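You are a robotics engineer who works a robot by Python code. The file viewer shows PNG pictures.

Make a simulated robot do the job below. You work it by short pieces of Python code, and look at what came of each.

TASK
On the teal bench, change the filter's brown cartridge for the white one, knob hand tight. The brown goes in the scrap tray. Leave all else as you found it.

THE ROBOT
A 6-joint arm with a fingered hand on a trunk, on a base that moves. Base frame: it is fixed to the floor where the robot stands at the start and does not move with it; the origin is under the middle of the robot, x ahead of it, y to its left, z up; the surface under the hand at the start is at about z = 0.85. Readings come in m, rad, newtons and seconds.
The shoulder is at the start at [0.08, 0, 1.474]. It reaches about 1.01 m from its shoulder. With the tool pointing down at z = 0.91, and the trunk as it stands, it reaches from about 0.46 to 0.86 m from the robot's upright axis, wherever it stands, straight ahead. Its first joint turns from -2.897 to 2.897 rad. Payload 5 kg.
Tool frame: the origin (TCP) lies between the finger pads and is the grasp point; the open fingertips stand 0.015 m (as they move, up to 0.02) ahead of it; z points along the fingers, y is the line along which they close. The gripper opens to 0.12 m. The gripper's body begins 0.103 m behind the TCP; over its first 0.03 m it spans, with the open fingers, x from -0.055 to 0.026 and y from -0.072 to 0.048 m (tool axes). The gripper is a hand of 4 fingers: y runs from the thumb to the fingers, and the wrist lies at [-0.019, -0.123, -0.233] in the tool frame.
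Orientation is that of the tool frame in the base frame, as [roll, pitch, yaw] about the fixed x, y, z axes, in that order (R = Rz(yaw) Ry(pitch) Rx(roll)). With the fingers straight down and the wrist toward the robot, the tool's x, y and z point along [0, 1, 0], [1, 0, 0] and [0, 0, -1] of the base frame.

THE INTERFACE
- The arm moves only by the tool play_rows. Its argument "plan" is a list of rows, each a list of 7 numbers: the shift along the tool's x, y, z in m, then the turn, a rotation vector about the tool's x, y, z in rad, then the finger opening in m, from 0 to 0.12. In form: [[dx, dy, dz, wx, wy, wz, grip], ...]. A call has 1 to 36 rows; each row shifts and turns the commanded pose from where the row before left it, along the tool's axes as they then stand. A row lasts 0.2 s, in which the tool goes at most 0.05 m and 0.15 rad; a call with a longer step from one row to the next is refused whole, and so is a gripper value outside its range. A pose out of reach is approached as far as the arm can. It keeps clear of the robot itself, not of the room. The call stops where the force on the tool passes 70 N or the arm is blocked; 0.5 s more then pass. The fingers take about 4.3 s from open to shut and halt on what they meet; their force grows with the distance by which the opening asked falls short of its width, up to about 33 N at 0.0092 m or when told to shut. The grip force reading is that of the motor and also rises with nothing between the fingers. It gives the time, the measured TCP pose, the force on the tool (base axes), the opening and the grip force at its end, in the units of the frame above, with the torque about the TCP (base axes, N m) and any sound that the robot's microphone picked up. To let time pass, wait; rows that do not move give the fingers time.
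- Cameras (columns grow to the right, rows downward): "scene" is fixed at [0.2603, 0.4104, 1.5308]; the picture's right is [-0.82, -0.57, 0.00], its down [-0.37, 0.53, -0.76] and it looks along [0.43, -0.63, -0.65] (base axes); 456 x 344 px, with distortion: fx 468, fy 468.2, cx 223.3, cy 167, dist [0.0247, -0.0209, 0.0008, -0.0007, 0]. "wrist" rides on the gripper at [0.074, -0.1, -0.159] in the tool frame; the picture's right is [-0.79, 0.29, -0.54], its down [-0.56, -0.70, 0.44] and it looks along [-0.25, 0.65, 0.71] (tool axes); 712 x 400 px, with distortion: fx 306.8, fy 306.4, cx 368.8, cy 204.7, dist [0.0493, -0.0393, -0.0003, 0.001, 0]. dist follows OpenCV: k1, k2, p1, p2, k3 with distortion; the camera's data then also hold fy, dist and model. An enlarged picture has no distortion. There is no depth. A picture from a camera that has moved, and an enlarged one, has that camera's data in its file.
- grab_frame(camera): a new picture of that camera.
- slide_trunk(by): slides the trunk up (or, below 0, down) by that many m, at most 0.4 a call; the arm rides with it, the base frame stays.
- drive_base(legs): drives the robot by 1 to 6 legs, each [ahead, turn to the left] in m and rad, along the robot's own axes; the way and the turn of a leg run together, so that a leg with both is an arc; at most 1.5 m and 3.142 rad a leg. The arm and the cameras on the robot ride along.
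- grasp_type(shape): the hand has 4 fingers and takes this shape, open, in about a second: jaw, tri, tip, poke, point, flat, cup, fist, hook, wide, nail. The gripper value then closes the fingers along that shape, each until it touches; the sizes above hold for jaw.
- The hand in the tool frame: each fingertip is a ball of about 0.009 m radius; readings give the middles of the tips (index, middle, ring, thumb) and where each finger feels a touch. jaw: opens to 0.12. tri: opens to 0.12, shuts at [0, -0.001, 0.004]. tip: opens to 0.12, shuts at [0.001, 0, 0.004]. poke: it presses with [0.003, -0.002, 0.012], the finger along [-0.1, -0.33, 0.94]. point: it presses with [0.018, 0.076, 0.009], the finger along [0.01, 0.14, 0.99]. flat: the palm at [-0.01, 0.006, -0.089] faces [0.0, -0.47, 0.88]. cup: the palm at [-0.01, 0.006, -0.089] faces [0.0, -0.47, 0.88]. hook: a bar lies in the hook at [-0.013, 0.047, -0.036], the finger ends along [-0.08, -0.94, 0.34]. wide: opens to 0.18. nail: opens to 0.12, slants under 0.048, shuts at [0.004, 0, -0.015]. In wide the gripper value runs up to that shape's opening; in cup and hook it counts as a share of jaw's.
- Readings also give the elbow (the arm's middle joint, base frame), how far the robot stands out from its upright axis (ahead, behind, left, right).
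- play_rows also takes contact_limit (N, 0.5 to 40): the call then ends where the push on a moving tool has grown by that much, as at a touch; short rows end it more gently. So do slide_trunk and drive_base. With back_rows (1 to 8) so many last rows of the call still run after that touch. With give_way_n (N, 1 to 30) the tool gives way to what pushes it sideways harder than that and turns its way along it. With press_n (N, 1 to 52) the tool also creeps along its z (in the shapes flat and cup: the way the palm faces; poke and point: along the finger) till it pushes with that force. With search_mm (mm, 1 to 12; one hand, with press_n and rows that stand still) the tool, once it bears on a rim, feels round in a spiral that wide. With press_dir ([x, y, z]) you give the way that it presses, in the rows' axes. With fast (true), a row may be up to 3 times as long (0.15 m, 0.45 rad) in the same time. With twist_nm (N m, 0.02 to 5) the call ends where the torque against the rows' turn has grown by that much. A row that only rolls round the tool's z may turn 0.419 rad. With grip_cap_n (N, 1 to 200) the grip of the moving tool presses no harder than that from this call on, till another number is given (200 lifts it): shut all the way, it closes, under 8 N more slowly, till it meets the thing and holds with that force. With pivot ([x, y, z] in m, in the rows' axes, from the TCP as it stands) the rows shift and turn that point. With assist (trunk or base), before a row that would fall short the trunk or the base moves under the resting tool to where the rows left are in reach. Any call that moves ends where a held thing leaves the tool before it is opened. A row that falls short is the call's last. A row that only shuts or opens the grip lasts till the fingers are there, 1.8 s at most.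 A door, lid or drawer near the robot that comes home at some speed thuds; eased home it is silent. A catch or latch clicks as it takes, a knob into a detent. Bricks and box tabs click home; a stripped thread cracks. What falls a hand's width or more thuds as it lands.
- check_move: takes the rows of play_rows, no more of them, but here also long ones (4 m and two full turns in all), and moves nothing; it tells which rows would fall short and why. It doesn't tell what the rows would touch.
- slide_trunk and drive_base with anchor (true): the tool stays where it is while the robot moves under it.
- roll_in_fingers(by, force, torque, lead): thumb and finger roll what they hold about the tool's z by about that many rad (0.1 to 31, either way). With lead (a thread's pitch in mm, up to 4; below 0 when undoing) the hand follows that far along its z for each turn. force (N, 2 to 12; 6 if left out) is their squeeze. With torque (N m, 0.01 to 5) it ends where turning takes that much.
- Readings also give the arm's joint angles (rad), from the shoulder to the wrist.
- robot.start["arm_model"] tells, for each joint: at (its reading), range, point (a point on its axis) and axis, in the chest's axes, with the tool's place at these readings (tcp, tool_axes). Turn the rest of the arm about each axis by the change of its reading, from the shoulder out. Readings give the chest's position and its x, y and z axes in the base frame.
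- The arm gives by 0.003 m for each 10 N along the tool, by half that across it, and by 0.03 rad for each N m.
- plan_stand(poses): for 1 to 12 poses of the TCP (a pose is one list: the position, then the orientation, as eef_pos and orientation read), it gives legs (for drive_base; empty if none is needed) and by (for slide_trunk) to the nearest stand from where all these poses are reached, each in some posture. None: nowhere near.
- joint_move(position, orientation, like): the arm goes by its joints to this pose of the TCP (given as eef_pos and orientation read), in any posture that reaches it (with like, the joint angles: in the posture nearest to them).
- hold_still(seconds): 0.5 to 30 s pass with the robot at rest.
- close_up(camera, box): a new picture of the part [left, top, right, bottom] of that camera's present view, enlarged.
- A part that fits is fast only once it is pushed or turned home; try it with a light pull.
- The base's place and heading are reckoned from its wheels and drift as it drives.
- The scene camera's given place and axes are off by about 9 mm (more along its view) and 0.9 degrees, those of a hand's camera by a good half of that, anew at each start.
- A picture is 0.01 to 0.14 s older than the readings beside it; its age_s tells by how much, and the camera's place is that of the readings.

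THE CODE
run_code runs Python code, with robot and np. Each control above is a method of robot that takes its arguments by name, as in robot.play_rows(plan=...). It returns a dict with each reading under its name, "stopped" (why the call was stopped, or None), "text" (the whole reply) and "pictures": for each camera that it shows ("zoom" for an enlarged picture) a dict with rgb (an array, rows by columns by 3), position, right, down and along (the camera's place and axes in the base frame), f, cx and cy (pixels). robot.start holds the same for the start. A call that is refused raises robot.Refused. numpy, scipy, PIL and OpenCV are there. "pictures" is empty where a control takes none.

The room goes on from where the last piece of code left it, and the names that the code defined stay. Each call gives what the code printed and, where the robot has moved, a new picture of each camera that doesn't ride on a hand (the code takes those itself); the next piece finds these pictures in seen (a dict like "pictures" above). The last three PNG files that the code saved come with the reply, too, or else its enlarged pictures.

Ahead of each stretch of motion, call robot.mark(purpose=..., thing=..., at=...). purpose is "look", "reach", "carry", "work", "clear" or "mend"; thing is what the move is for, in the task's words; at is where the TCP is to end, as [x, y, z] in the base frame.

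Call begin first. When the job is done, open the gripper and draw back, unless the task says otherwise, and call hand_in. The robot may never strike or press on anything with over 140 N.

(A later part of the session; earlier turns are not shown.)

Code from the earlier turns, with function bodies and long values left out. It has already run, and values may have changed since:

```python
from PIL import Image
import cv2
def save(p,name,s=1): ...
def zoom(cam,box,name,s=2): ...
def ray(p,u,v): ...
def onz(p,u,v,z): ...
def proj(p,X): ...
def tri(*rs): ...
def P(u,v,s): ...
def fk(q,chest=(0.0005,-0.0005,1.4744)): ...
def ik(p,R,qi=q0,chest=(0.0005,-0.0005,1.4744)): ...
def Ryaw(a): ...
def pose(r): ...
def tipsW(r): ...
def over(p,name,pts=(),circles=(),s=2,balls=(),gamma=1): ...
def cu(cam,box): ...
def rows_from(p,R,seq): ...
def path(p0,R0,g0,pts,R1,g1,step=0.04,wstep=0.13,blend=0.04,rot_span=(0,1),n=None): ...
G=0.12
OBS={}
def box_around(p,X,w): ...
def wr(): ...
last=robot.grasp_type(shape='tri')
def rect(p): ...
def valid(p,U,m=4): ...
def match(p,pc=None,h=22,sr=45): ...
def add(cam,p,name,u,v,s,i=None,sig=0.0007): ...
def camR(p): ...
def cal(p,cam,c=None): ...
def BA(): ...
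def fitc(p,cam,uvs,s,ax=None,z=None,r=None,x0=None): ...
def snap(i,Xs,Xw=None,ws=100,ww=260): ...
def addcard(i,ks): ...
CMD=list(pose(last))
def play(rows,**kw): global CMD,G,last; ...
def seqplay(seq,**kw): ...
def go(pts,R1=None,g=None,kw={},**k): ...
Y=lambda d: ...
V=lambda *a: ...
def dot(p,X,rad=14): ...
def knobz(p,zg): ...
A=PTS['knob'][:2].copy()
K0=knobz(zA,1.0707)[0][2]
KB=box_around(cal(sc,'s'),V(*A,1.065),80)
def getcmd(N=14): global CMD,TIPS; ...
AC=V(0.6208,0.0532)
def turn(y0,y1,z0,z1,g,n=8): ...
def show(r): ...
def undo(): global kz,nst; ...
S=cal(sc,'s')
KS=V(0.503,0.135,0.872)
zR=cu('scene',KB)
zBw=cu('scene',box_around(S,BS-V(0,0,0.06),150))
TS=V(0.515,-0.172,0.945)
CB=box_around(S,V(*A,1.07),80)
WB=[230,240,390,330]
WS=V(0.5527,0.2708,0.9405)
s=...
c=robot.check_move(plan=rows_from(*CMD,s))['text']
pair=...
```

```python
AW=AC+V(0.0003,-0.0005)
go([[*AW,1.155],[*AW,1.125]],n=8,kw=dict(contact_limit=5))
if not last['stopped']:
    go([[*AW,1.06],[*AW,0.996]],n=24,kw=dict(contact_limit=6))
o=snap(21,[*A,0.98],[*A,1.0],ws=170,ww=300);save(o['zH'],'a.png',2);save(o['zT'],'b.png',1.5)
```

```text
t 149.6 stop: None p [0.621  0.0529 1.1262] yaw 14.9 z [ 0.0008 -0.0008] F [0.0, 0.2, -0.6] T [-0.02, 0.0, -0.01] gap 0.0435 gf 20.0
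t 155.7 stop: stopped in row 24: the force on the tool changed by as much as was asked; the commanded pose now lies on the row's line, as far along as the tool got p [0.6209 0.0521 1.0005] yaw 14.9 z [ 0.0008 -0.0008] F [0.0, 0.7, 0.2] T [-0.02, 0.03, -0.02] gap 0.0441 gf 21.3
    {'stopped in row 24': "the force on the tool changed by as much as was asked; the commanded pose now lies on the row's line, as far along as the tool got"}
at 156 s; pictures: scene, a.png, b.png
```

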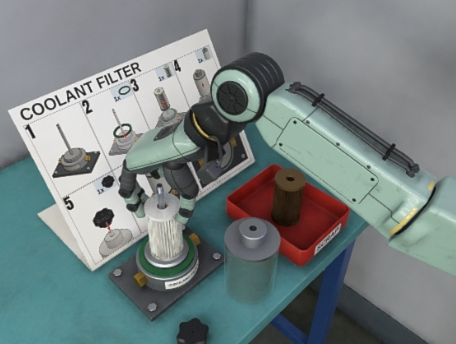

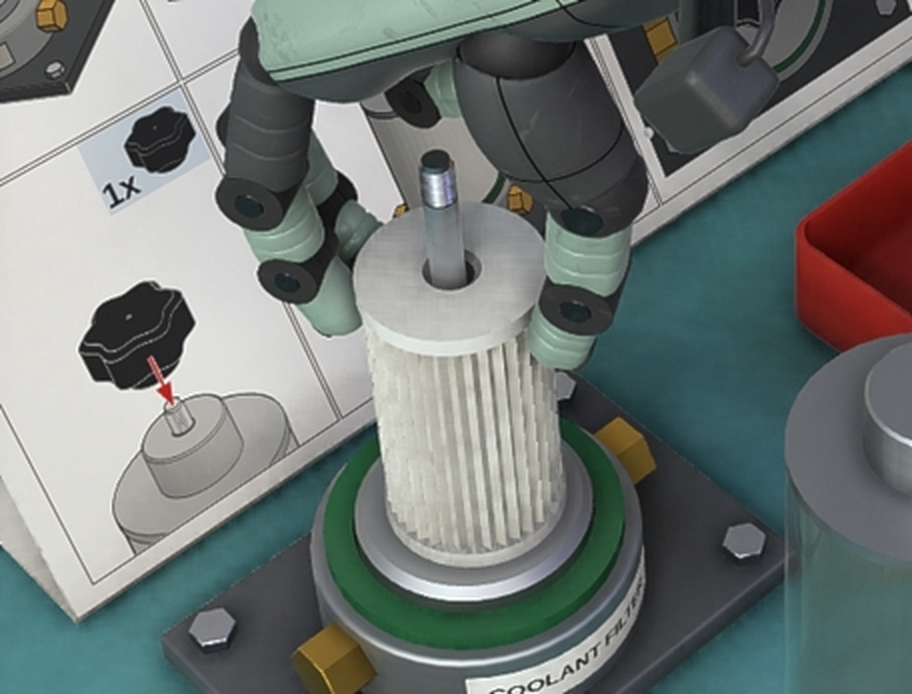

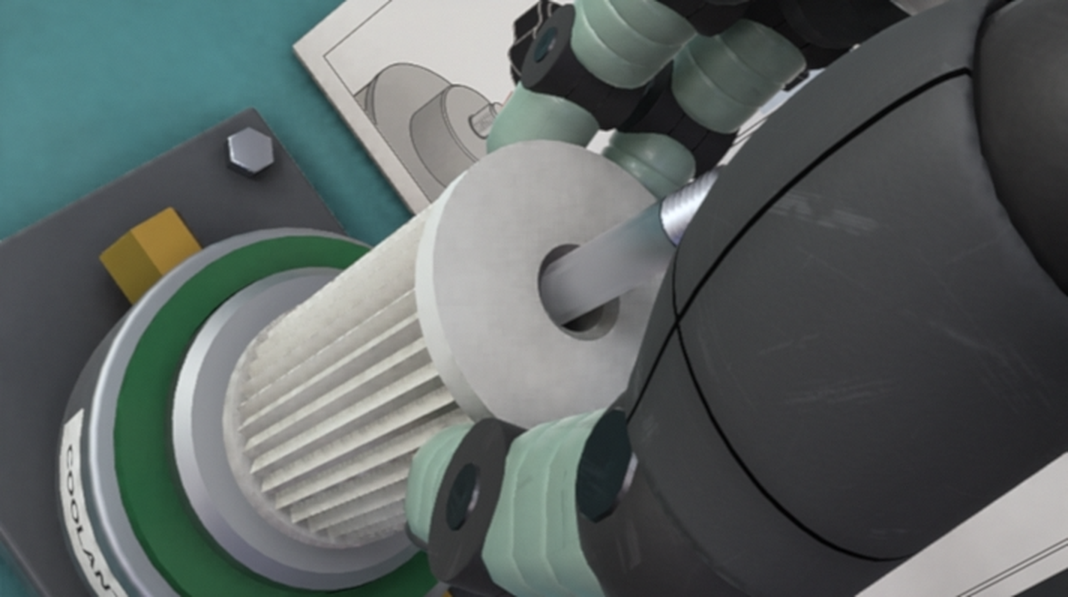

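```python
getcmd()
print('bowl',onz(cal(zBw,'s'),*P(468,188,2),0.990),tri(ray(cal(zBw,'s'),*P(468,188,2)),ray(cal(OBS[17]['w'],'w'),*P(55,58,1.5))))
robot.mark(purpose='clear',thing='white cartridge',at=[*AC,1.09])
seqplay([(CMD[0],CMD[1],0.074)])
BG=V(0.492,-0.0055,0.9853)
robot.mark(purpose='reach',thing='filter bowl',at=list(BG))
s=path(*CMD,G,[[*CMD[0][:2],1.105],[*BG[:2],1.09],BG],Y(15),0.074,step=0.035,blend=0.05)
s=[(p_,R_,0.074 if i<5 else 0.06) for i,(p_,R_,_) in enumerate(s)]
seqplay(s)
o=snap(22,[*A,1.01],BG,ws=120,ww=300);o['zT2']=cu('wrist',[200,200,500,369])
pair(OBS[14]['zH'],o['zH'],'a.png',1.5);pair(OBS[9]['zT'],o['zT2'],'b.png')
```

```text
cmd [0.621  0.0527 1.0007] was [0.6209 0.0521 1.0005] rot [0.0009 0.0008 0.0025] rms 0.00029
bowl [ 0.4922 -0.0052  0.99  ] (array([ 0.4927, -0.0051,  0.9905]), [0.0005985949095146163, 0.0005985949095146407])
t 157.2 stop: None p [0.6209 0.0521 1.0001] yaw 14.9 z [-0.0013 -0.0014] F [0.15, -0.02, 0.53] T [0.0, 0.0, 0.01] gap 0.0747 gf 0.1
t 159.8 stop: None p [ 0.4923 -0.0046  0.9834] yaw 14.9 z [-0.0015 -0.0004] F [-0.1, -0.6, -0.3] T [0.01, -0.06, 0.03] gap 0.0596 gf 0.1
at 160 s; pictures: scene, a.png, b.png
```

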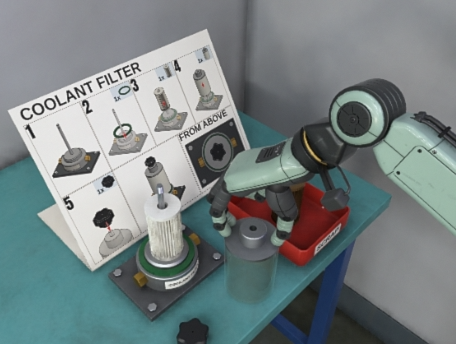

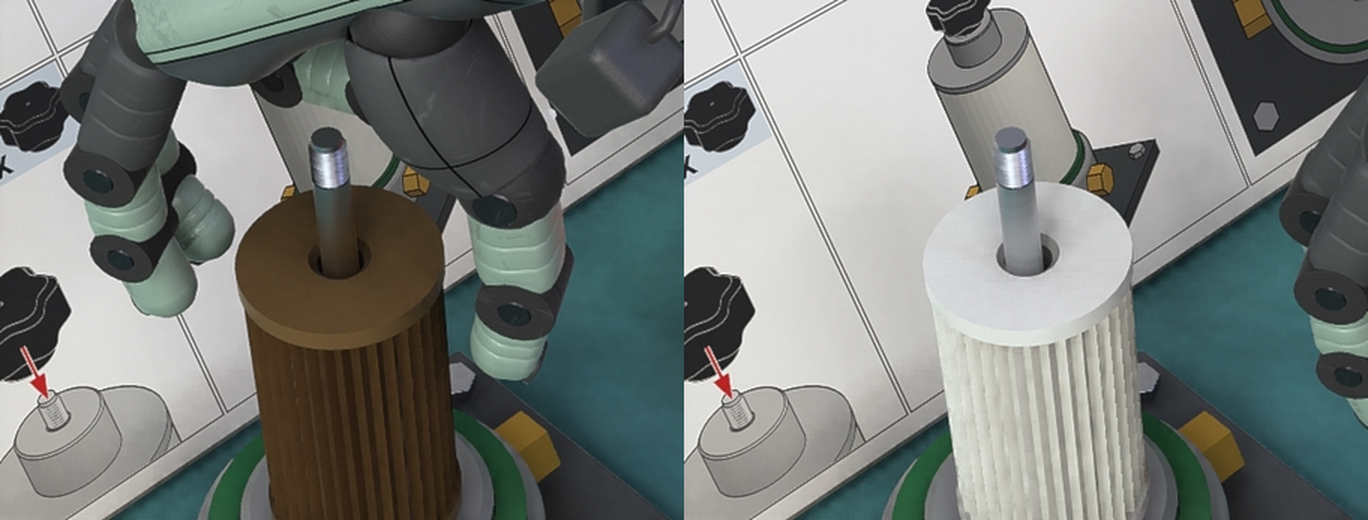

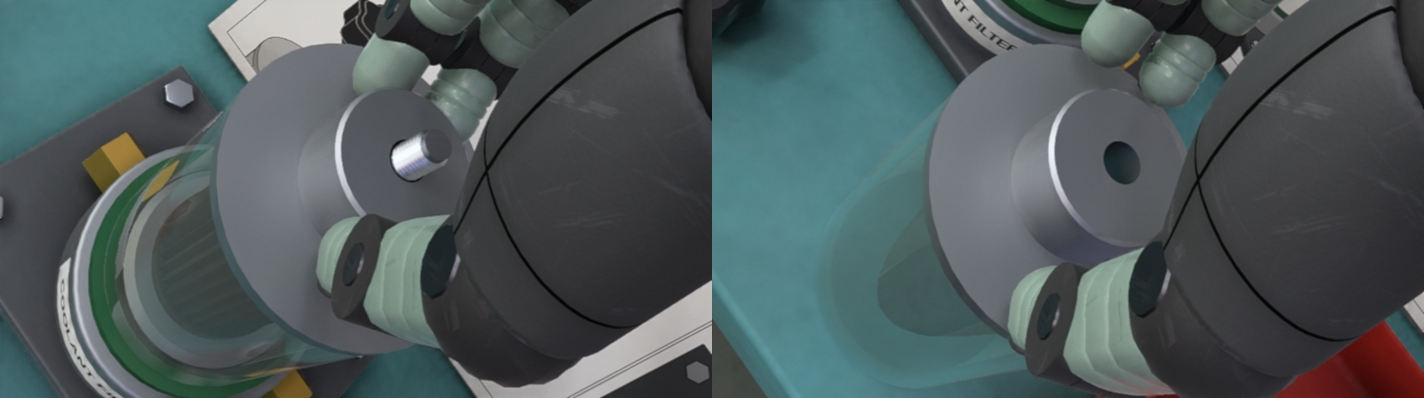

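```python
seqplay([(BG,Y(15),0.02)]);print(last['fingertips'],last.get('touch'))
getcmd()
robot.mark(purpose='carry',thing='filter bowl',at=[*AC,1.036])
s=path(*CMD,G,[[*BG[:2],1.15],[0.535,0.015,1.218],[*AC,1.218],[*AC,1.205]],Y(15),G,step=0.03,blend=0.04)
c=robot.check_move(plan=rows_from(*CMD,s))['text'];print(c)
if c.startswith('every') and last['grasp_force']>15:
    seqplay(s)
    o=snap(23,[*A,1.13],[*A,1.13],ws=220,ww=400);o['zT2']=cu('wrist',[200,200,500,369])
    pair(OBS[11]['zH'],o['zH'],'a.png',1.5);pair(OBS[9]['zT'],o['zT2'],'b.png')
```

```text
t 161.3 stop: None p [ 0.4922 -0.0046  0.9835] yaw 14.9 z [ 0.0008 -0.0008] F [-0.12, -0.02, 0.18] T [0.02, -0.05, 0.02] gap 0.0287 gf 32.8
[[0.0114, 0.0231, 0.0053], [-0.0127, 0.0253, 0.0055], [-0.0334, -0.0086, -0.0709], [0.0002, -0.0279, 0.0029]] [[0.0093, 0.0184, 0.0055], [-0.0095, 0.0203, 0.0055], None, [-0.0013, -0.0201, 0.0033]]
cmd [ 0.4919 -0.0054  0.9853] was [ 0.492  -0.0055  0.9853] rot [-0.0002 -0.      0.    ] rms 0.00027
every row is in reach
fingertips at the last pose, as now bent (base frame): [[0.64, 0.07, 1.2], [0.648, 0.048, 1.2], [0.622, 0.019, 1.276], [0.595, 0.046, 1.202]]
t 164.6 stop: None p [0.6209 0.0537 1.2046] yaw 14.9 z [-0.0013 -0.0014] F [-1.3, -0.4, -2.5] T [0.01, -0.02, 0.04] gap 0.0281 gf 29.9
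at 165 s; pictures: scene, a.png, b.png
```

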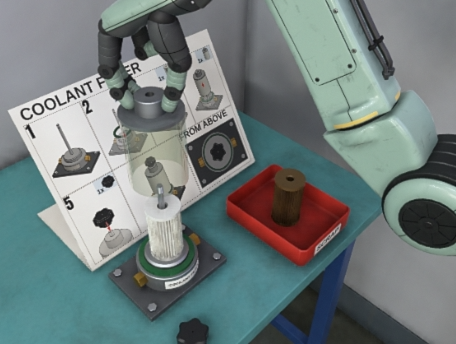

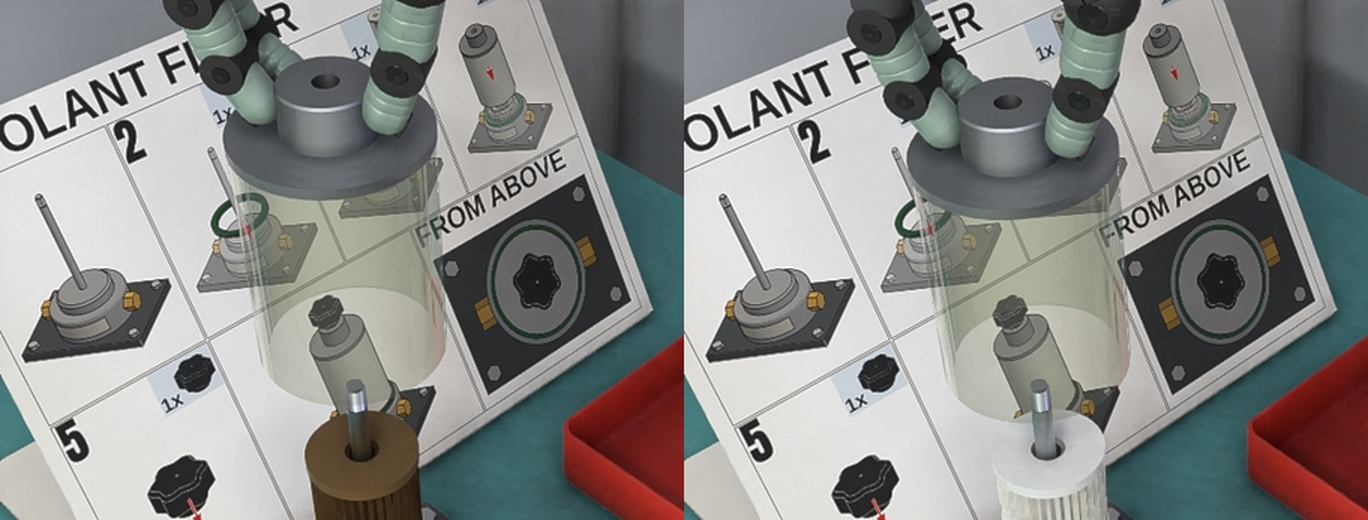

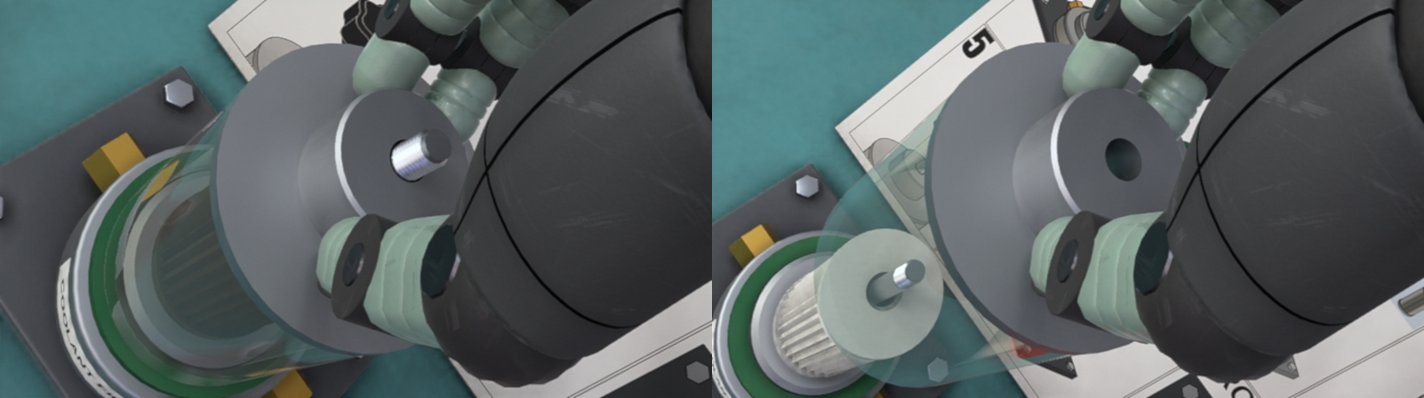

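```python
AB=V(0.6209,0.0533)
go([[*AB,1.086]],step=0.018)
go([[*AB,1.031]],n=14,kw=dict(contact_limit=8))
o=snap(24,[*A,0.98],[*A,1.03],ws=190,ww=330);o['zT2']=cu('wrist',[200,200,500,369])
save(o['zH'],'a.png',2);pair(OBS[9]['zT'],o['zT2'],'b.png')
```

```text
t 166.8 stop: None p [0.6184 0.0539 1.0839] yaw 14.9 z [-0.0013 -0.0014] F [-0.5, 1.1, -1.7] T [0.02, 0.0, 0.04] gap 0.0281 gf 29.6
t 169.8 stop: None p [0.6202 0.0536 1.0342] yaw 14.8 z [ 0.0018 -0.0006] F [-1.0, 0.3, 4.1] T [-0.02, 0.06, -0.01] gap 0.0279 gf 28.5
at 170 s; pictures: scene, a.png, b.png
```

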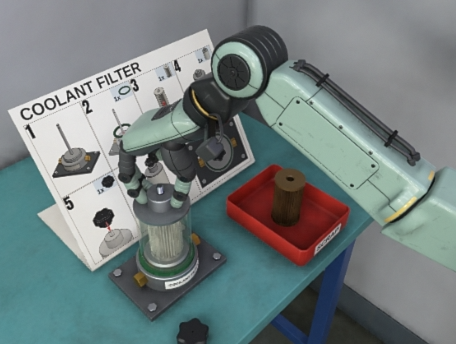

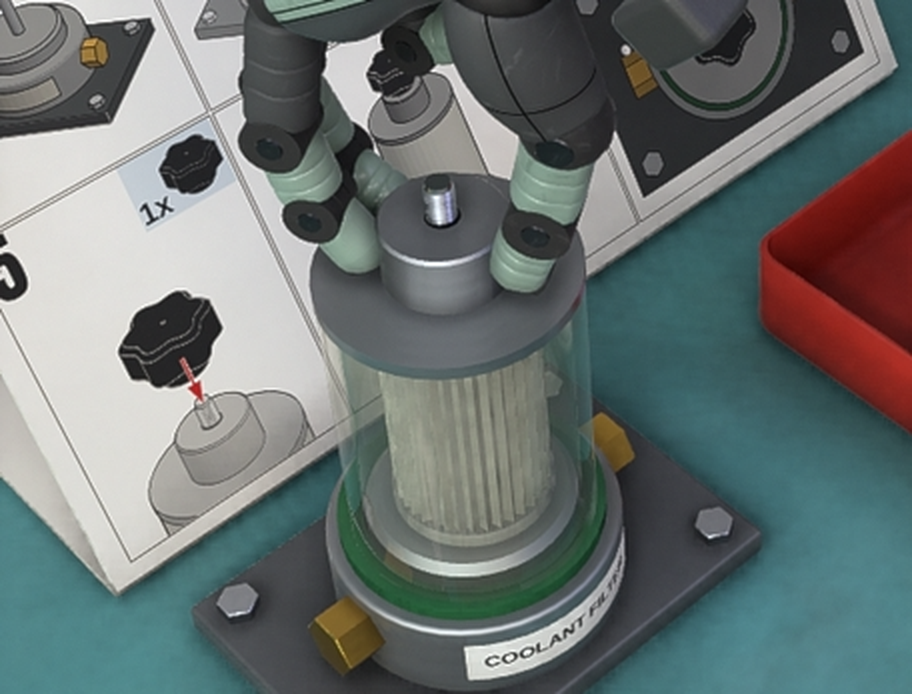

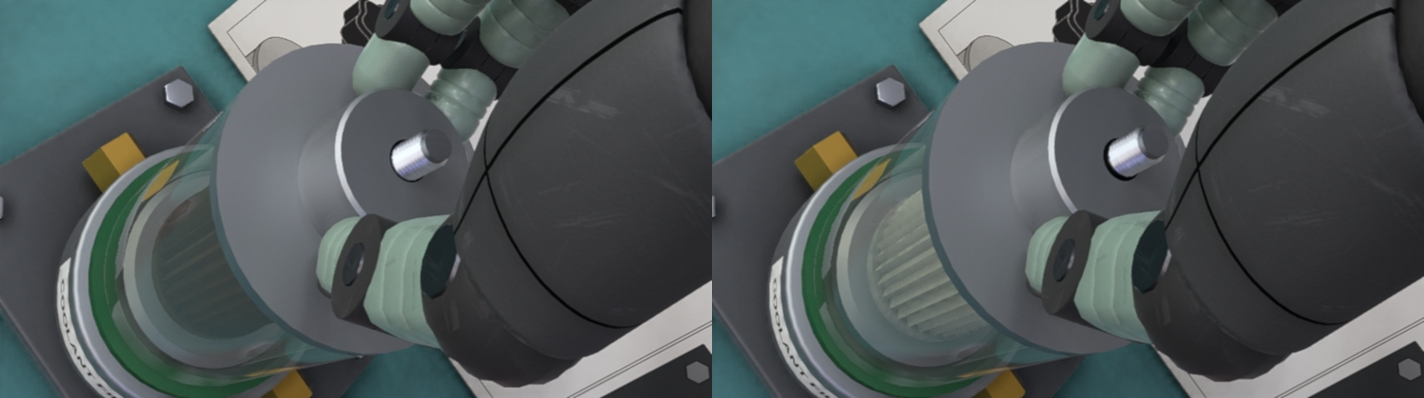

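```python
getcmd()
zK=cu('scene',box_around(S,KS,80));q=cal(zK,'s');c=onz(q,*dot(q,V(0.503,0.135,0.881)),0.881);print('knob',c)
print([round(float(np.degrees(np.arctan2(*(onz(q,*P(*u,2),0.878)-c)[1::-1]))%60),1) for u in [(487,390),(633,492),(312,453),(272,610)]])
robot.mark(purpose='clear',thing='filter bowl',at=[*AC,1.09])
seqplay([(V(*AB,1.035),Y(15),G),(V(*AB,1.035),Y(15),0.06)])
KG=V(0.5029,0.135,0.8738)
robot.mark(purpose='reach',thing='filter knob',at=list(KG))
go([[*AB,1.105],[*KG[:2],1.10],KG],Y(21),0.066,blend=0.055,step=0.036)
o=snap(25,KG+V(0,0,0.02),KG,ws=100);o['zT2']=cu('wrist',[240,200,500,346]);zR2=cu('scene',KB)
pair(zR,zR2,'a.png',1.5);pair(OBS[7]['zT'],o['zT2'],'b.png');save(o['zH'],'c.png',1.5)
```

```text
cmd [0.6208 0.0533 1.0307] was [0.6209 0.0533 1.031 ] rot [-0.0001 -0.0001  0.0001] rms 0.00028
knob [0.5038 0.1353 0.881 ]
[57.3, 57.7, 57.0, 52.3]
t 171.5 stop: None p [0.6203 0.0537 1.034 ] yaw 14.7 z [-0.0023 -0.0016] F [-0.7, 0.3, -0.5] T [0.01, -0.01, -0.04] gap 0.0592 gf 0.0
t 174.8 stop: None p [0.5032 0.136  0.8737] yaw 20.9 z [-0.0041  0.0006] F [0.6, 0.5, -0.1] T [-0.04, 0.03, -0.01] gap 0.0656 gf 0.0
at 175 s; pictures: scene, a.png, b.png, c.png
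```

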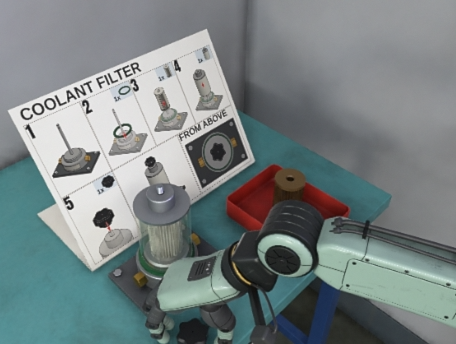

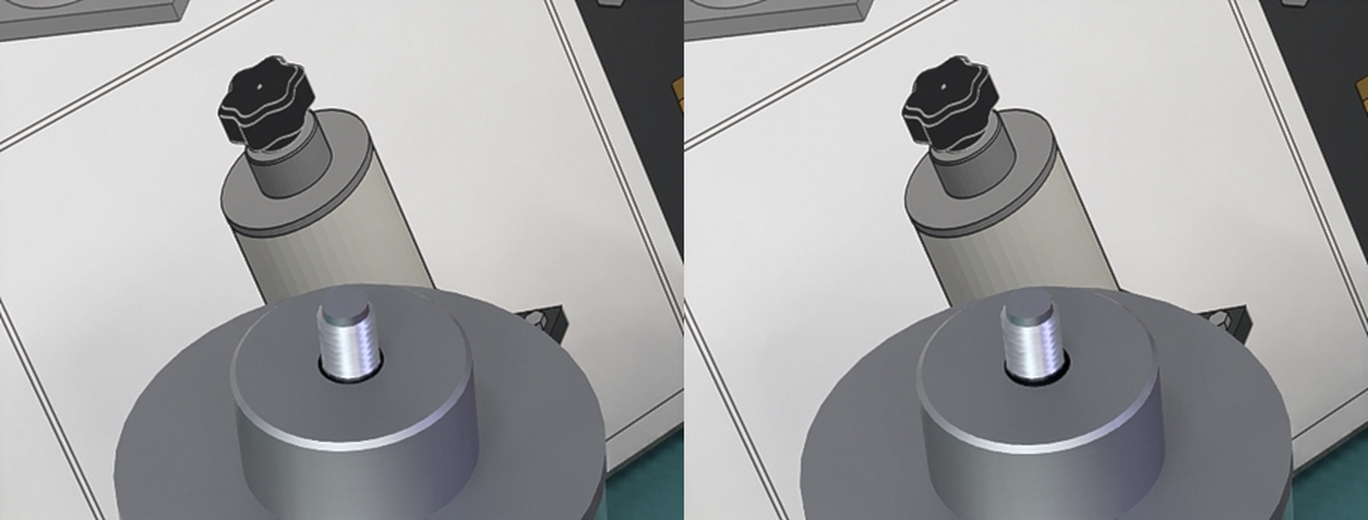

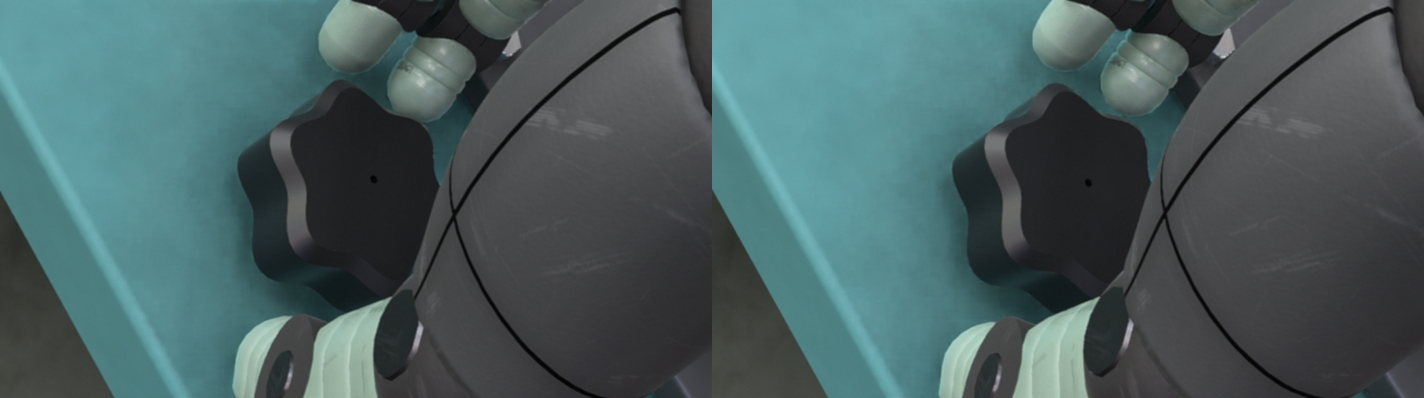

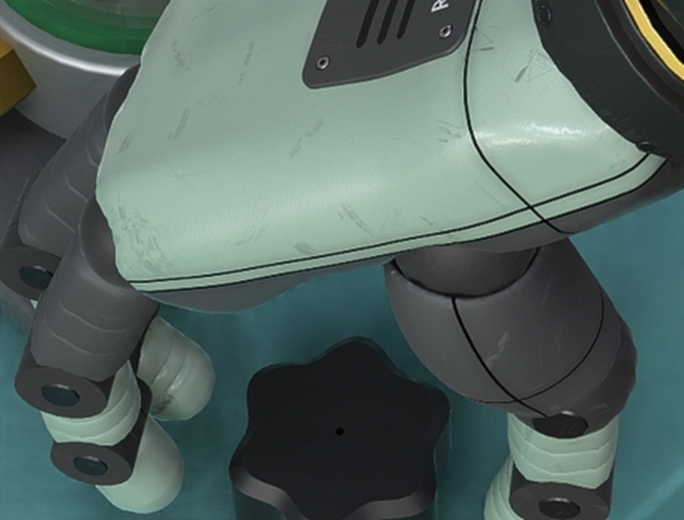

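```python
getcmd()
seqplay([(KG,Y(23),0.06),(KG,Y(23),0.028)]);print(last['fingertips'],last.get('touch'))
getcmd()
robot.mark(purpose='carry',thing='filter knob',at=[*AC,1.069])
s=path(*CMD,G,[[*KG[:2],1.10],[*AC,1.115],[*AC,1.083]],Y(81),G,step=0.033,blend=0.05,rot_span=(0.3,1))
c=robot.check_move(plan=rows_from(*CMD,s))['text'];print(c)
if c.startswith('every') and last['grasp_force']>15:
    seqplay(s)
    o=snap(26,[*A,1.07]);o['zT2']=cu('wrist',[240,200,500,346]);o['zK']=cu('scene',KB)
    q=cal(o['zK'],'s');u=dot(q,V(*A,1.090),20);w=cal(o['zT2'],'w');uw=dot(w,V(*A,1.090),20)
    print(tri(ray(q,*u),ray(w,*uw)),tri(ray(q,*u),(V(*A,0),V(0,0,1))),onz(q,*u,1.090))
    over(q,'a.png',pts=[V(*A,1.09)]);pair(OBS[5]['zT'],o['zT2'],'b.png')
```

```text
cmd [0.5028 0.1351 0.8739] was [0.5029 0.135  0.8738] rot [0.0003 0.0003 0.0005] rms 0.00027
t 176.6 stop: None p [0.5027 0.1355 0.8736] yaw 23.0 z [0.0007 0.0025] F [0.0, -0.3, 0.7] T [0.03, -0.01, -0.02] gap 0.0358 gf 31.4
[[0.0106, 0.0264, 0.0052], [-0.0122, 0.0278, 0.0038], [-0.0329, -0.0075, -0.0721], [-0.0002, -0.0294, 0.0023]] [[0.0091, 0.0208, 0.0053], [-0.011, 0.022, 0.0044], None, [-0.0009, -0.0227, 0.0034]]
cmd [0.503  0.135  0.8737] was [0.5029 0.135  0.8738] rot [-0.     -0.0002 -0.0001] rms 0.00028
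every row is in reach
fingertips at the last pose, as now bent (base frame): [[0.614, 0.082, 1.078], [0.637, 0.079, 1.079], [0.652, 0.04, 1.155], [0.616, 0.024, 1.08]]
t 179.9 stop: None p [0.6208 0.0521 1.0826] yaw 80.9 z [-0.0037  0.0022] F [0.1, -0.2, 0.5] T [0.0, 0.03, -0.02] gap 0.0352 gf 24.9
(array([0.6211, 0.0543, 1.0927]), [7.813104322917592e-05, 7.813104322922642e-05]) (array([0.6216, 0.0539, 1.0923]), [2.0372668091460424e-05, 2.0372668091551104e-05]) [0.6235 0.052  1.09  ]
at 180 s; pictures: scene, a.png, b.png
```

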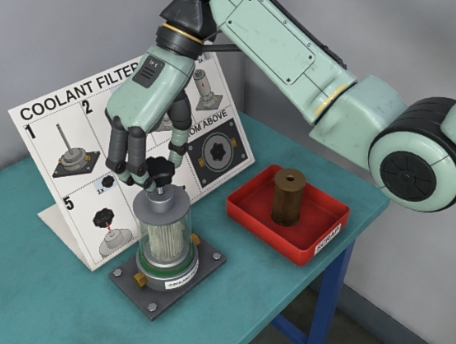

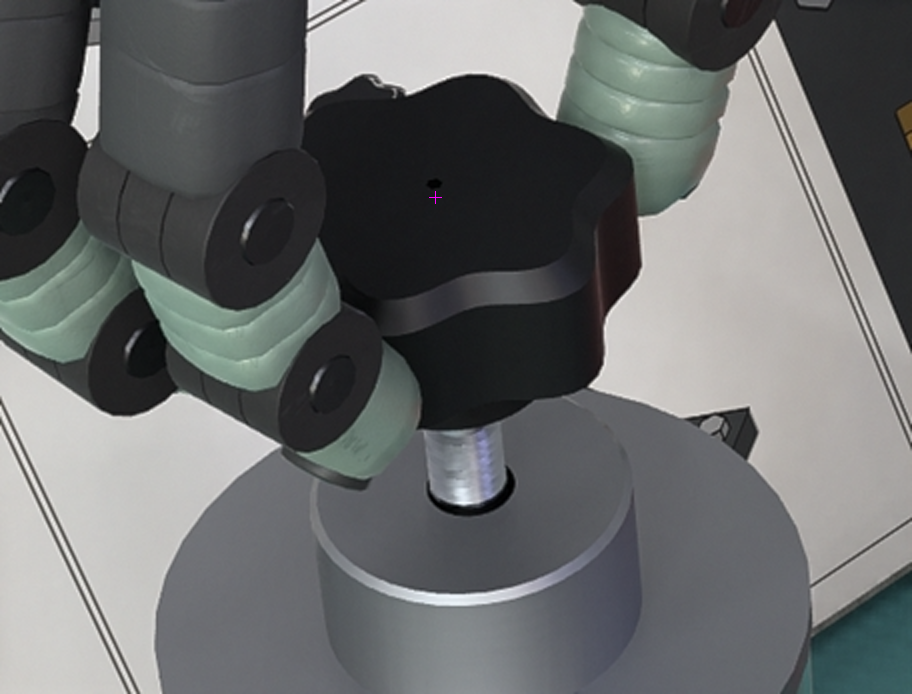

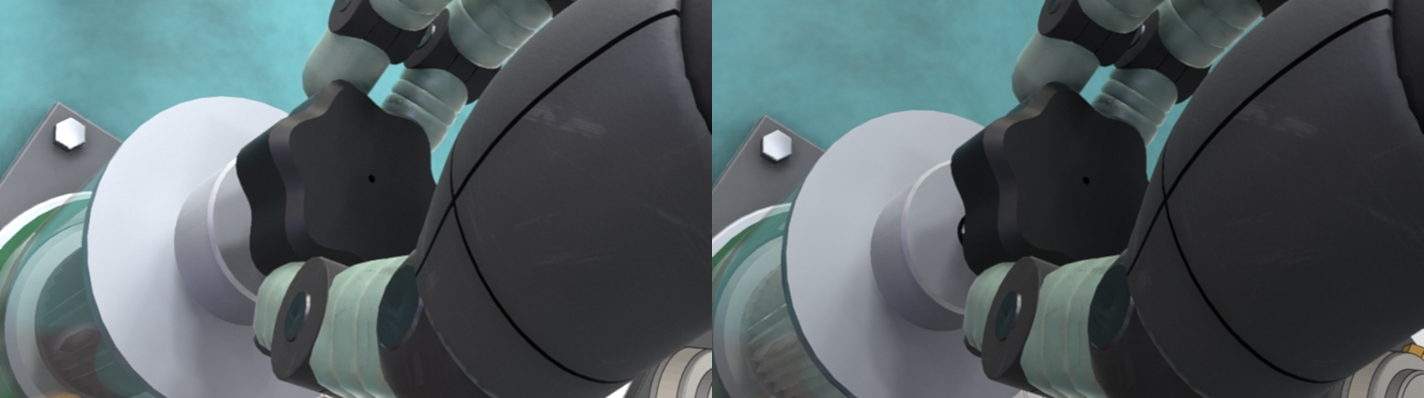

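```python
go([[0.621,0.053,1.063]],n=10,kw=dict(contact_limit=4))
p=cu('scene',KB);k=knobz(p,1.0775);print(k,k[0][2]-K0);save(p,'a.png',2);getcmd()
pair(OBS[5]['zT'],cu('wrist',[240,200,500,346]),'b.png')
```

```text
t 182.1 stop: stopped in row 9: the force on the tool changed by as much as was asked; the commanded pose now lies on the row's line, as far along as the tool got p [0.6194 0.0524 1.0695] yaw 80.7 z [-0.0045  0.0034] F [-0.2, -0.7, 0.1] T [0.05, 0.0, 0.07] gap 0.0352 gf 25.1
    {'stopped in row 9': "the force on the tool changed by as much as was asked; the commanded pose now lies on the row's line, as far along as the tool got"}
(array([0.6216, 0.0539, 1.0767]), [5.320072708524066e-05, 5.3200727085026754e-05]) 0.005993554705103099
cmd [0.6208 0.0531 1.0684] was [0.6194 0.0524 1.0695] rot [-0.0035 -0.0047  0.0044] rms 0.00028
at 182 s; pictures: scene, a.png, b.png
```

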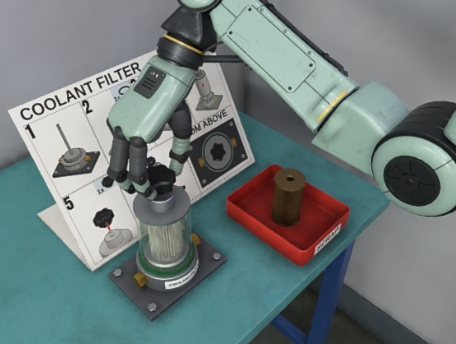

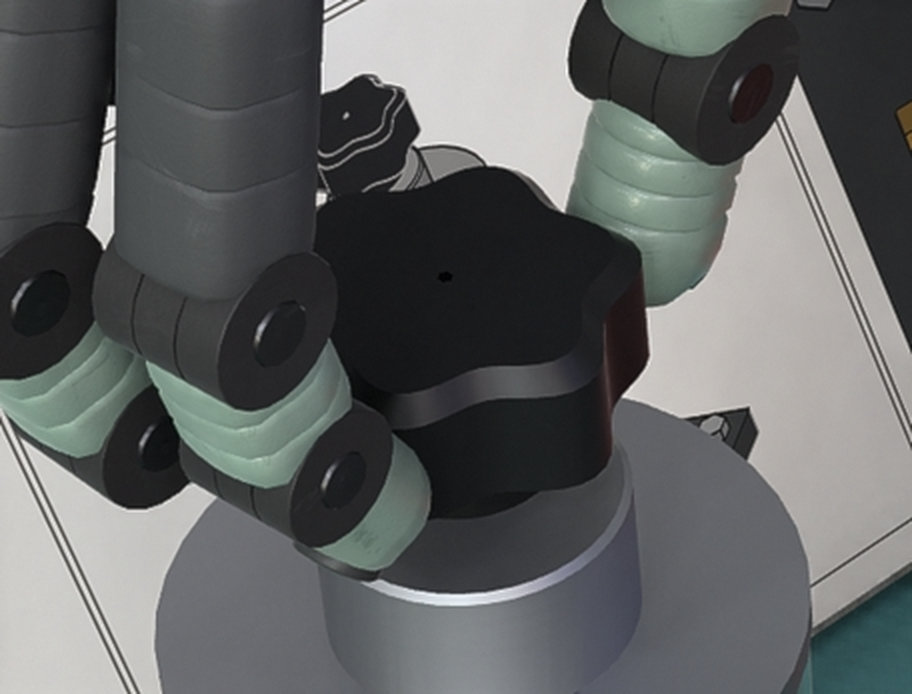

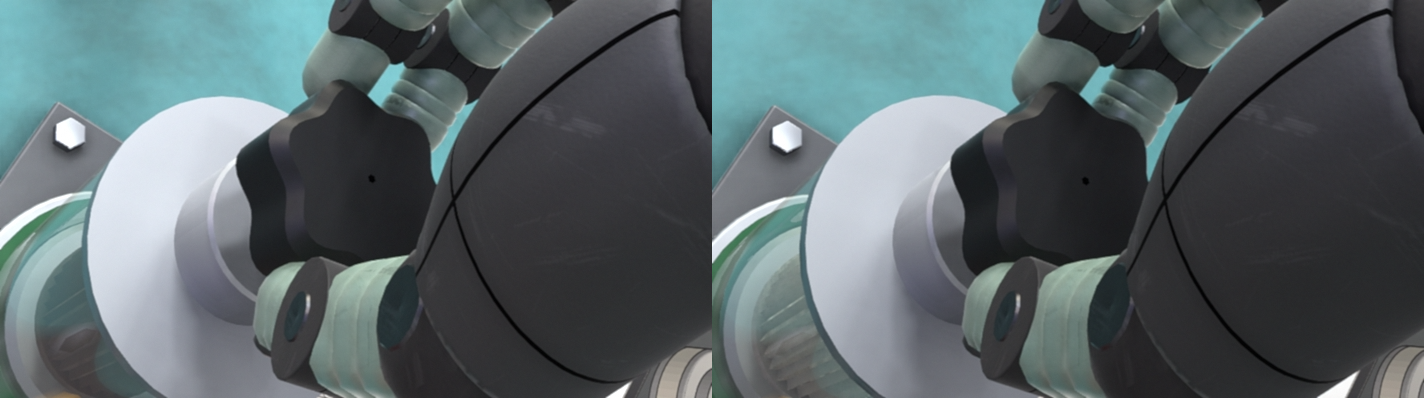

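```python
robot.mark(purpose='work',thing='filter knob (screw on)',at=[*AC,1.063])
kz=k[0][2];nst=0;z=CMD[0][2]
def meas():
    global kz,nst
    p=cu('scene',KB);X,e=knobz(p,kz-0.0004);k=X[2];nst+=1;print('stroke',nst,'rise',round(k-kz,5),'total',round(k-K0,5),'off',round(e[0],5));d=k-kz;kz=k;save(p,'a.png',2);return d
seqplay([(V(*AC,z-0.0012),Y(81),G)]+turn(81,-39,z-0.0012,z-0.002,G,n=9)+turn(-39,-39,z-0.002,z-0.002,G,n=2),twist_nm=0.6)
p=cu('scene',KB);save(p,'a.png',2);pair(OBS[5]['zT'],cu('wrist',[240,200,500,346]),'b.png')
```

```text
t 184.5 stop: None p [0.6222 0.0541 1.0677] yaw -39.1 z [0.0047 0.0001] F [2.78, 1.44, 2.1] T [0.07, 0.0, 0.03] gap 0.0356 gf 27.6
at 185 s; pictures: scene, a.png, b.png
```

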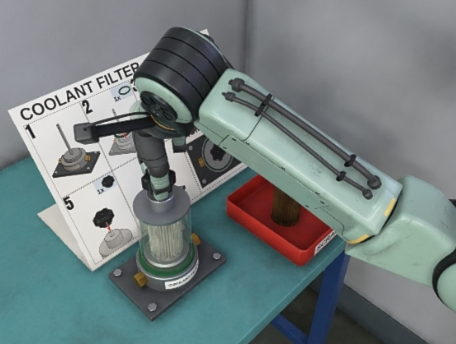

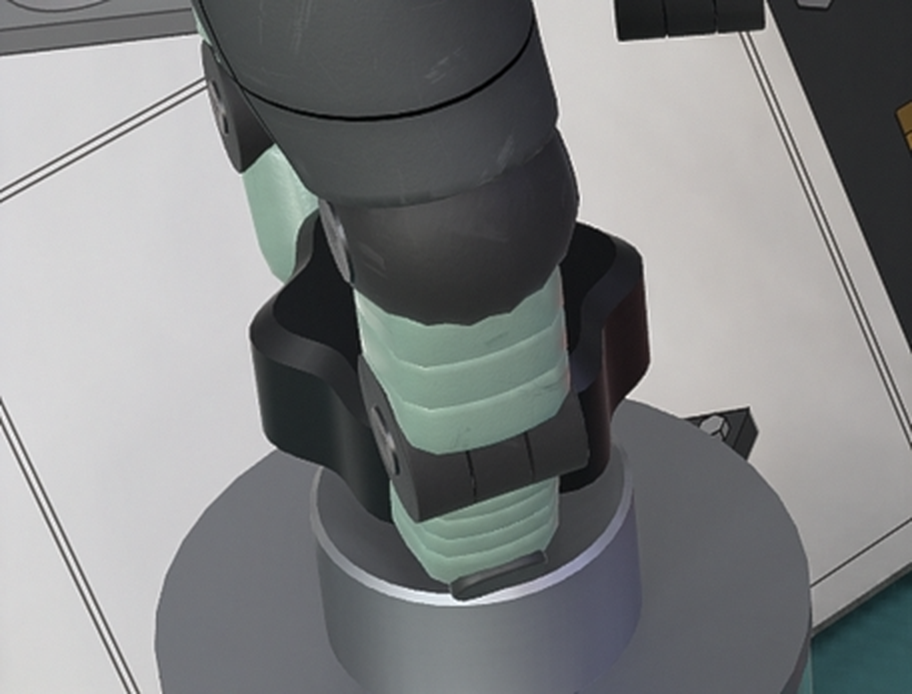

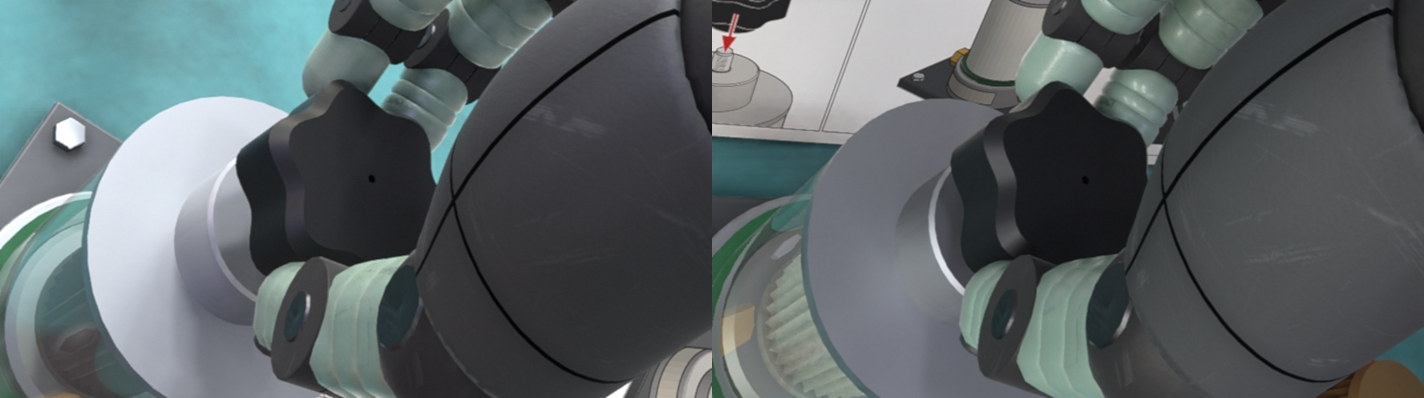

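```python
getcmd()
def regrip(y0=-39,y1=81,g=0.029):
    z=kz-0.0005-0.0076
    seqplay([(CMD[0],CMD[1],0.06)]+turn(y0,y1,CMD[0][2],z,0.06,n=8)+[(V(*AC,z),Y(y1),g)])
    return meas()
def screw(tw=0.6,push=0.0015):
    z=CMD[0][2]
    seqplay(turn(81,-39,z,z-push,G,n=8),twist_nm=tw)
for i in range(2):
    d=regrip()
    if d>0.0002:break
    screw()
    if last['stopped']:break
```

```text
cmd [0.6209 0.0533 1.0666] was [0.6208 0.0532 1.0664] rot [-0.     -0.     -0.0001] rms 0.00029
t 189.7 stop: None p [0.6205 0.052  1.0675] yaw 81.0 z [ 0.0004 -0.0037] F [-0.7, -1.0, -0.9] T [-0.05, 0.03, -0.02] gap 0.036 gf 30.3
stroke 1 rise -0.00049 total 0.0055 off 5e-05
t 191.8 stop: None p [0.6215 0.0542 1.0675] yaw -39.1 z [ 0.0042 -0.0021] F [0.8, 0.8, 1.8] T [0.03, -0.01, 0.06] gap 0.036 gf 25.5
t 196.5 stop: None p [0.6212 0.0528 1.068 ] yaw 80.9 z [0.0024 0.0022] F [-1.1, 0.0, -0.3] T [-0.03, -0.03, -0.03] gap 0.0354 gf 28.0
stroke 2 rise -0.00051 total 0.005 off 5e-05
t 198.6 stop: None p [0.6211 0.0535 1.0688] yaw -39.1 z [0.0047 0.0001] F [0.5, 0.0, 2.6] T [-0.01, -0.03, 0.0] gap 0.0357 gf 23.5
at 199 s; pictures: scene, a.png
```

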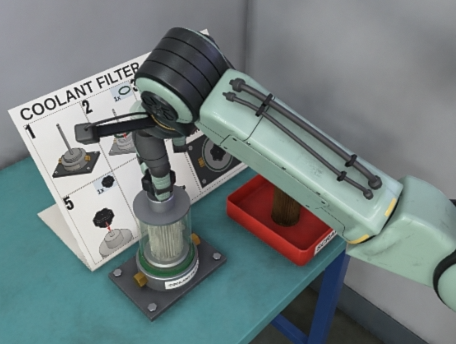

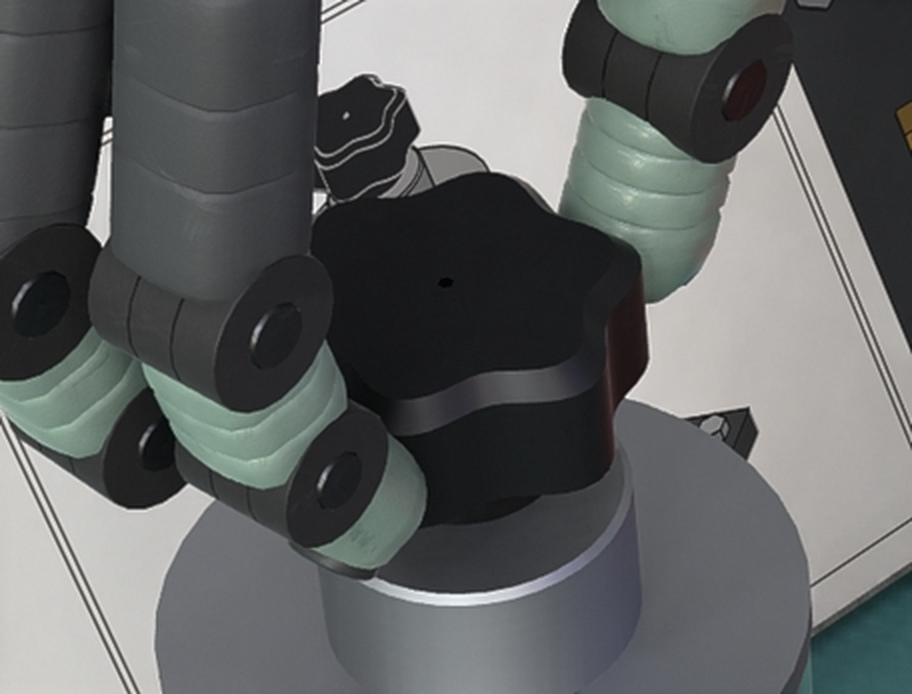

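```python
for i in range(8):
    if i%2==0:getcmd()
    d=regrip()
    if d>-0.0003:break
    screw(push=0.0007)
    if last['stopped']:break
```

```text
cmd [0.6208 0.0532 1.0666] was [0.6208 0.0532 1.0666] rot [0.0001 0.0004 0.0001] rms 0.00026
t 203.2 stop: None p [0.6203 0.0533 1.0667] yaw 80.9 z [0.0022 0.0013] F [-0.5, -1.6, -0.9] T [-0.05, 0.03, 0.04] gap 0.0364 gf 31.5
stroke 3 rise -0.0005 total 0.0045 off 4e-05
t 205.2 stop: None p [0.6204 0.0548 1.0676] yaw -39.0 z [0.0066 0.0024] F [1.9, 1.3, 0.2] T [-0.02, -0.04, 0.03] gap 0.0365 gf 27.2
t 210.0 stop: None p [0.6214 0.0529 1.0662] yaw 81.0 z [0.0042 0.0009] F [-1.4, -0.5, -0.1] T [-0.03, 0.01, -0.05] gap 0.0347 gf 26.7
stroke 4 rise -0.00048 total 0.00402 off 5e-05
t 212.1 stop: None p [0.6212 0.0534 1.0651] yaw -39.1 z [ 0.0097 -0.0001] F [2.5, -0.4, -1.1] T [-0.03, 0.0, 0.08] gap 0.0354 gf 22.0
cmd [0.6208 0.0532 1.066 ] was [0.6208 0.0532 1.0664] rot [ 0.0002 -0.0003 -0.0002] rms 0.00028
t 217.0 stop: None p [0.6209 0.0535 1.0659] yaw 80.7 z [ 0.0045 -0.0034] F [-0.3, -0.7, 0.2] T [0.05, -0.03, 0.0] gap 0.0339 gf 22.8
stroke 5 rise -0.0005 total 0.00352 off 5e-05
t 219.1 stop: None p [0.6217 0.0518 1.0663] yaw -38.9 z [ 0.0069 -0.0004] F [3.1, -0.3, -0.2] T [-0.05, -0.02, 0.06] gap 0.0352 gf 22.4
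t 223.7 stop: None p [0.6224 0.053  1.0661] yaw 81.0 z [0.0044 0.0019] F [0.4, -1.7, -0.6] T [0.04, -0.02, -0.03] gap 0.036 gf 32.0
stroke 6 rise -0.00053 total 0.00299 off 4e-05
t 225.8 stop: None p [0.6214 0.0526 1.0646] yaw -38.9 z [ 0.0042 -0.0021] F [-1.0, -0.2, -0.2] T [-0.01, -0.01, 0.01] gap 0.0364 gf 26.4
cmd [0.6209 0.0532 1.0651] was [0.6208 0.0532 1.0655] rot [-0.0001  0.0003 -0.    ] rms 0.00029
t 230.5 stop: None p [0.6215 0.0521 1.065 ] yaw 81.0 z [-0.0037  0.0022] F [-0.5, 0.2, 0.2] T [-0.08, 0.0, 0.0] gap 0.0349 gf 27.5
stroke 7 rise -0.00046 total 0.00253 off 5e-05
t 232.7 stop: None p [0.6216 0.053  1.0646] yaw -39.1 z [0.0066 0.0024] F [1.7, -2.3, 0.4] T [0.0, -0.02, 0.01] gap 0.036 gf 25.6
t 237.2 stop: None p [0.6217 0.0535 1.0643] yaw 81.1 z [-0.0013  0.0048] F [-0.1, 1.4, -0.2] T [-0.02, 0.01, -0.01] gap 0.0367 gf 32.7
stroke 8 rise -0.00051 total 0.00202 off 4e-05
t 239.4 stop: None p [0.6213 0.0536 1.064 ] yaw -38.9 z [ 0.0048 -0.0013] F [-0.8, 0.4, 0.6] T [-0.01, 0.0, 0.03] gap 0.0357 gf 23.9
cmd [0.6208 0.0532 1.0643] was [0.6208 0.0532 1.0645] rot [-0.     -0.0001  0.0004] rms 0.00028
t 244.2 stop: None p [0.6203 0.0535 1.065 ] yaw 81.0 z [-0.0014 -0.0024] F [0.8, 0.0, -0.8] T [-0.03, 0.03, 0.01] gap 0.0352 gf 27.3
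stroke 9 rise -0.00047 total 0.00155 off 5e-05
t 246.2 stop: None p [0.6218 0.0536 1.0644] yaw -38.9 z [0.0039 0.0007] F [0.4, -2.0, 0.8] T [-0.05, -0.03, 0.07] gap 0.0351 gf 22.3
t 251.0 stop: None p [0.622  0.0531 1.0625] yaw 80.7 z [0.0035 0.0031] F [0.7, -0.6, 1.0] T [0.0, 0.06, -0.01] gap 0.0351 gf 28.2
stroke 10 rise -0.00053 total 0.00101 off 5e-05
t 253.3 stop: None p [0.6219 0.0533 1.0624] yaw -39.2 z [ 0.0019 -0.0002] F [1.3, -2.4, 0.6] T [-0.08, -0.07, 0.02] gap 0.0353 gf 23.5
at 253 s; pictures: scene, a.png
```

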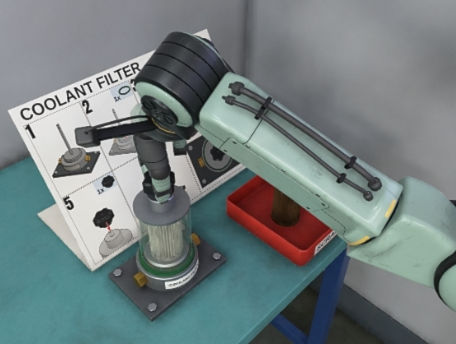

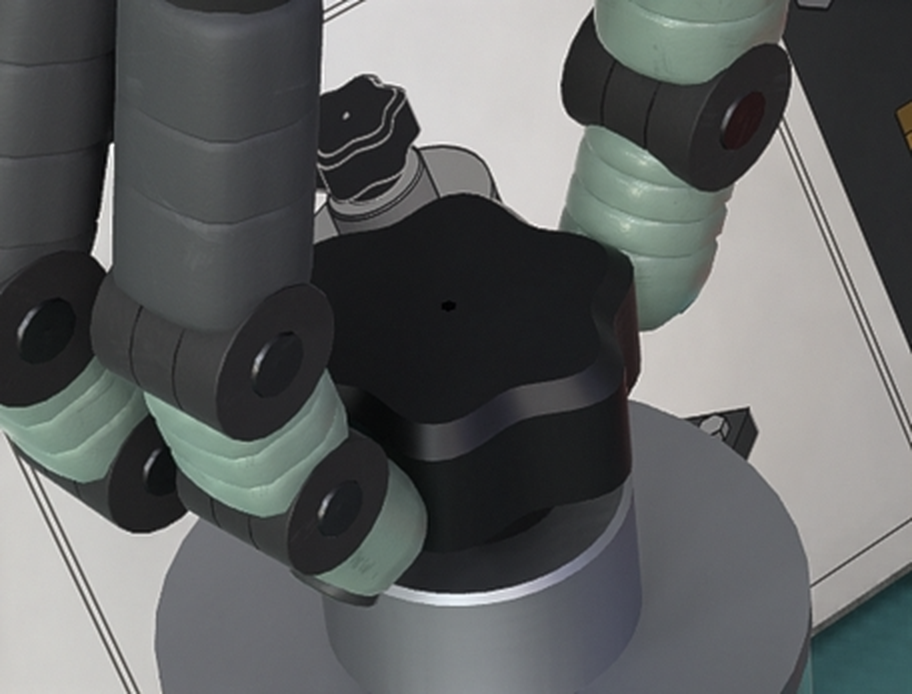

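```python
getcmd()
def topview(q,z,R=0.032,n=400):
    g=np.linspace(-R,R,n);xx,yy=np.meshgrid(g,-g)
    c=onz(q,*dot(q,V(*A,z),20),z)
    U=proj(q,np.stack([c[0]+xx,c[1]+yy,z+0*xx],-1).reshape(-1,3)).reshape(n,n,2).astype(np.float32)
    im=cv2.remap(np.asarray(q['rgb']).astype(np.uint8),U[...,0],U[...,1],cv2.INTER_CUBIC);im=(255*(im/255.)**0.6).astype(np.uint8)
    for a in range(0,360,10):
        d=np.array([np.cos(np.radians(a)),-np.sin(np.radians(a))]);p0=n/2+d*n*(0.2 if a%60==0 else 0.3);p1=n/2+d*n*0.33
        cv2.line(im,tuple(map(int,p0)),tuple(map(int,p1)),(255,255,0),1)
    return {'rgb':im}
w=cal(cu('wrist',[240,200,500,346]),'w')
pair(topview(cal(OBS[3]['zT'],'w'),K0),topview(w,K0+0.0005),'a.png',1.6)
```

```text
cmd [0.6208 0.0532 1.0629] was [0.6208 0.0532 1.0635] rot [ 0.0002 -0.0002 -0.    ] rms 0.00029
at 253 s; pictures: scene, a.png
```

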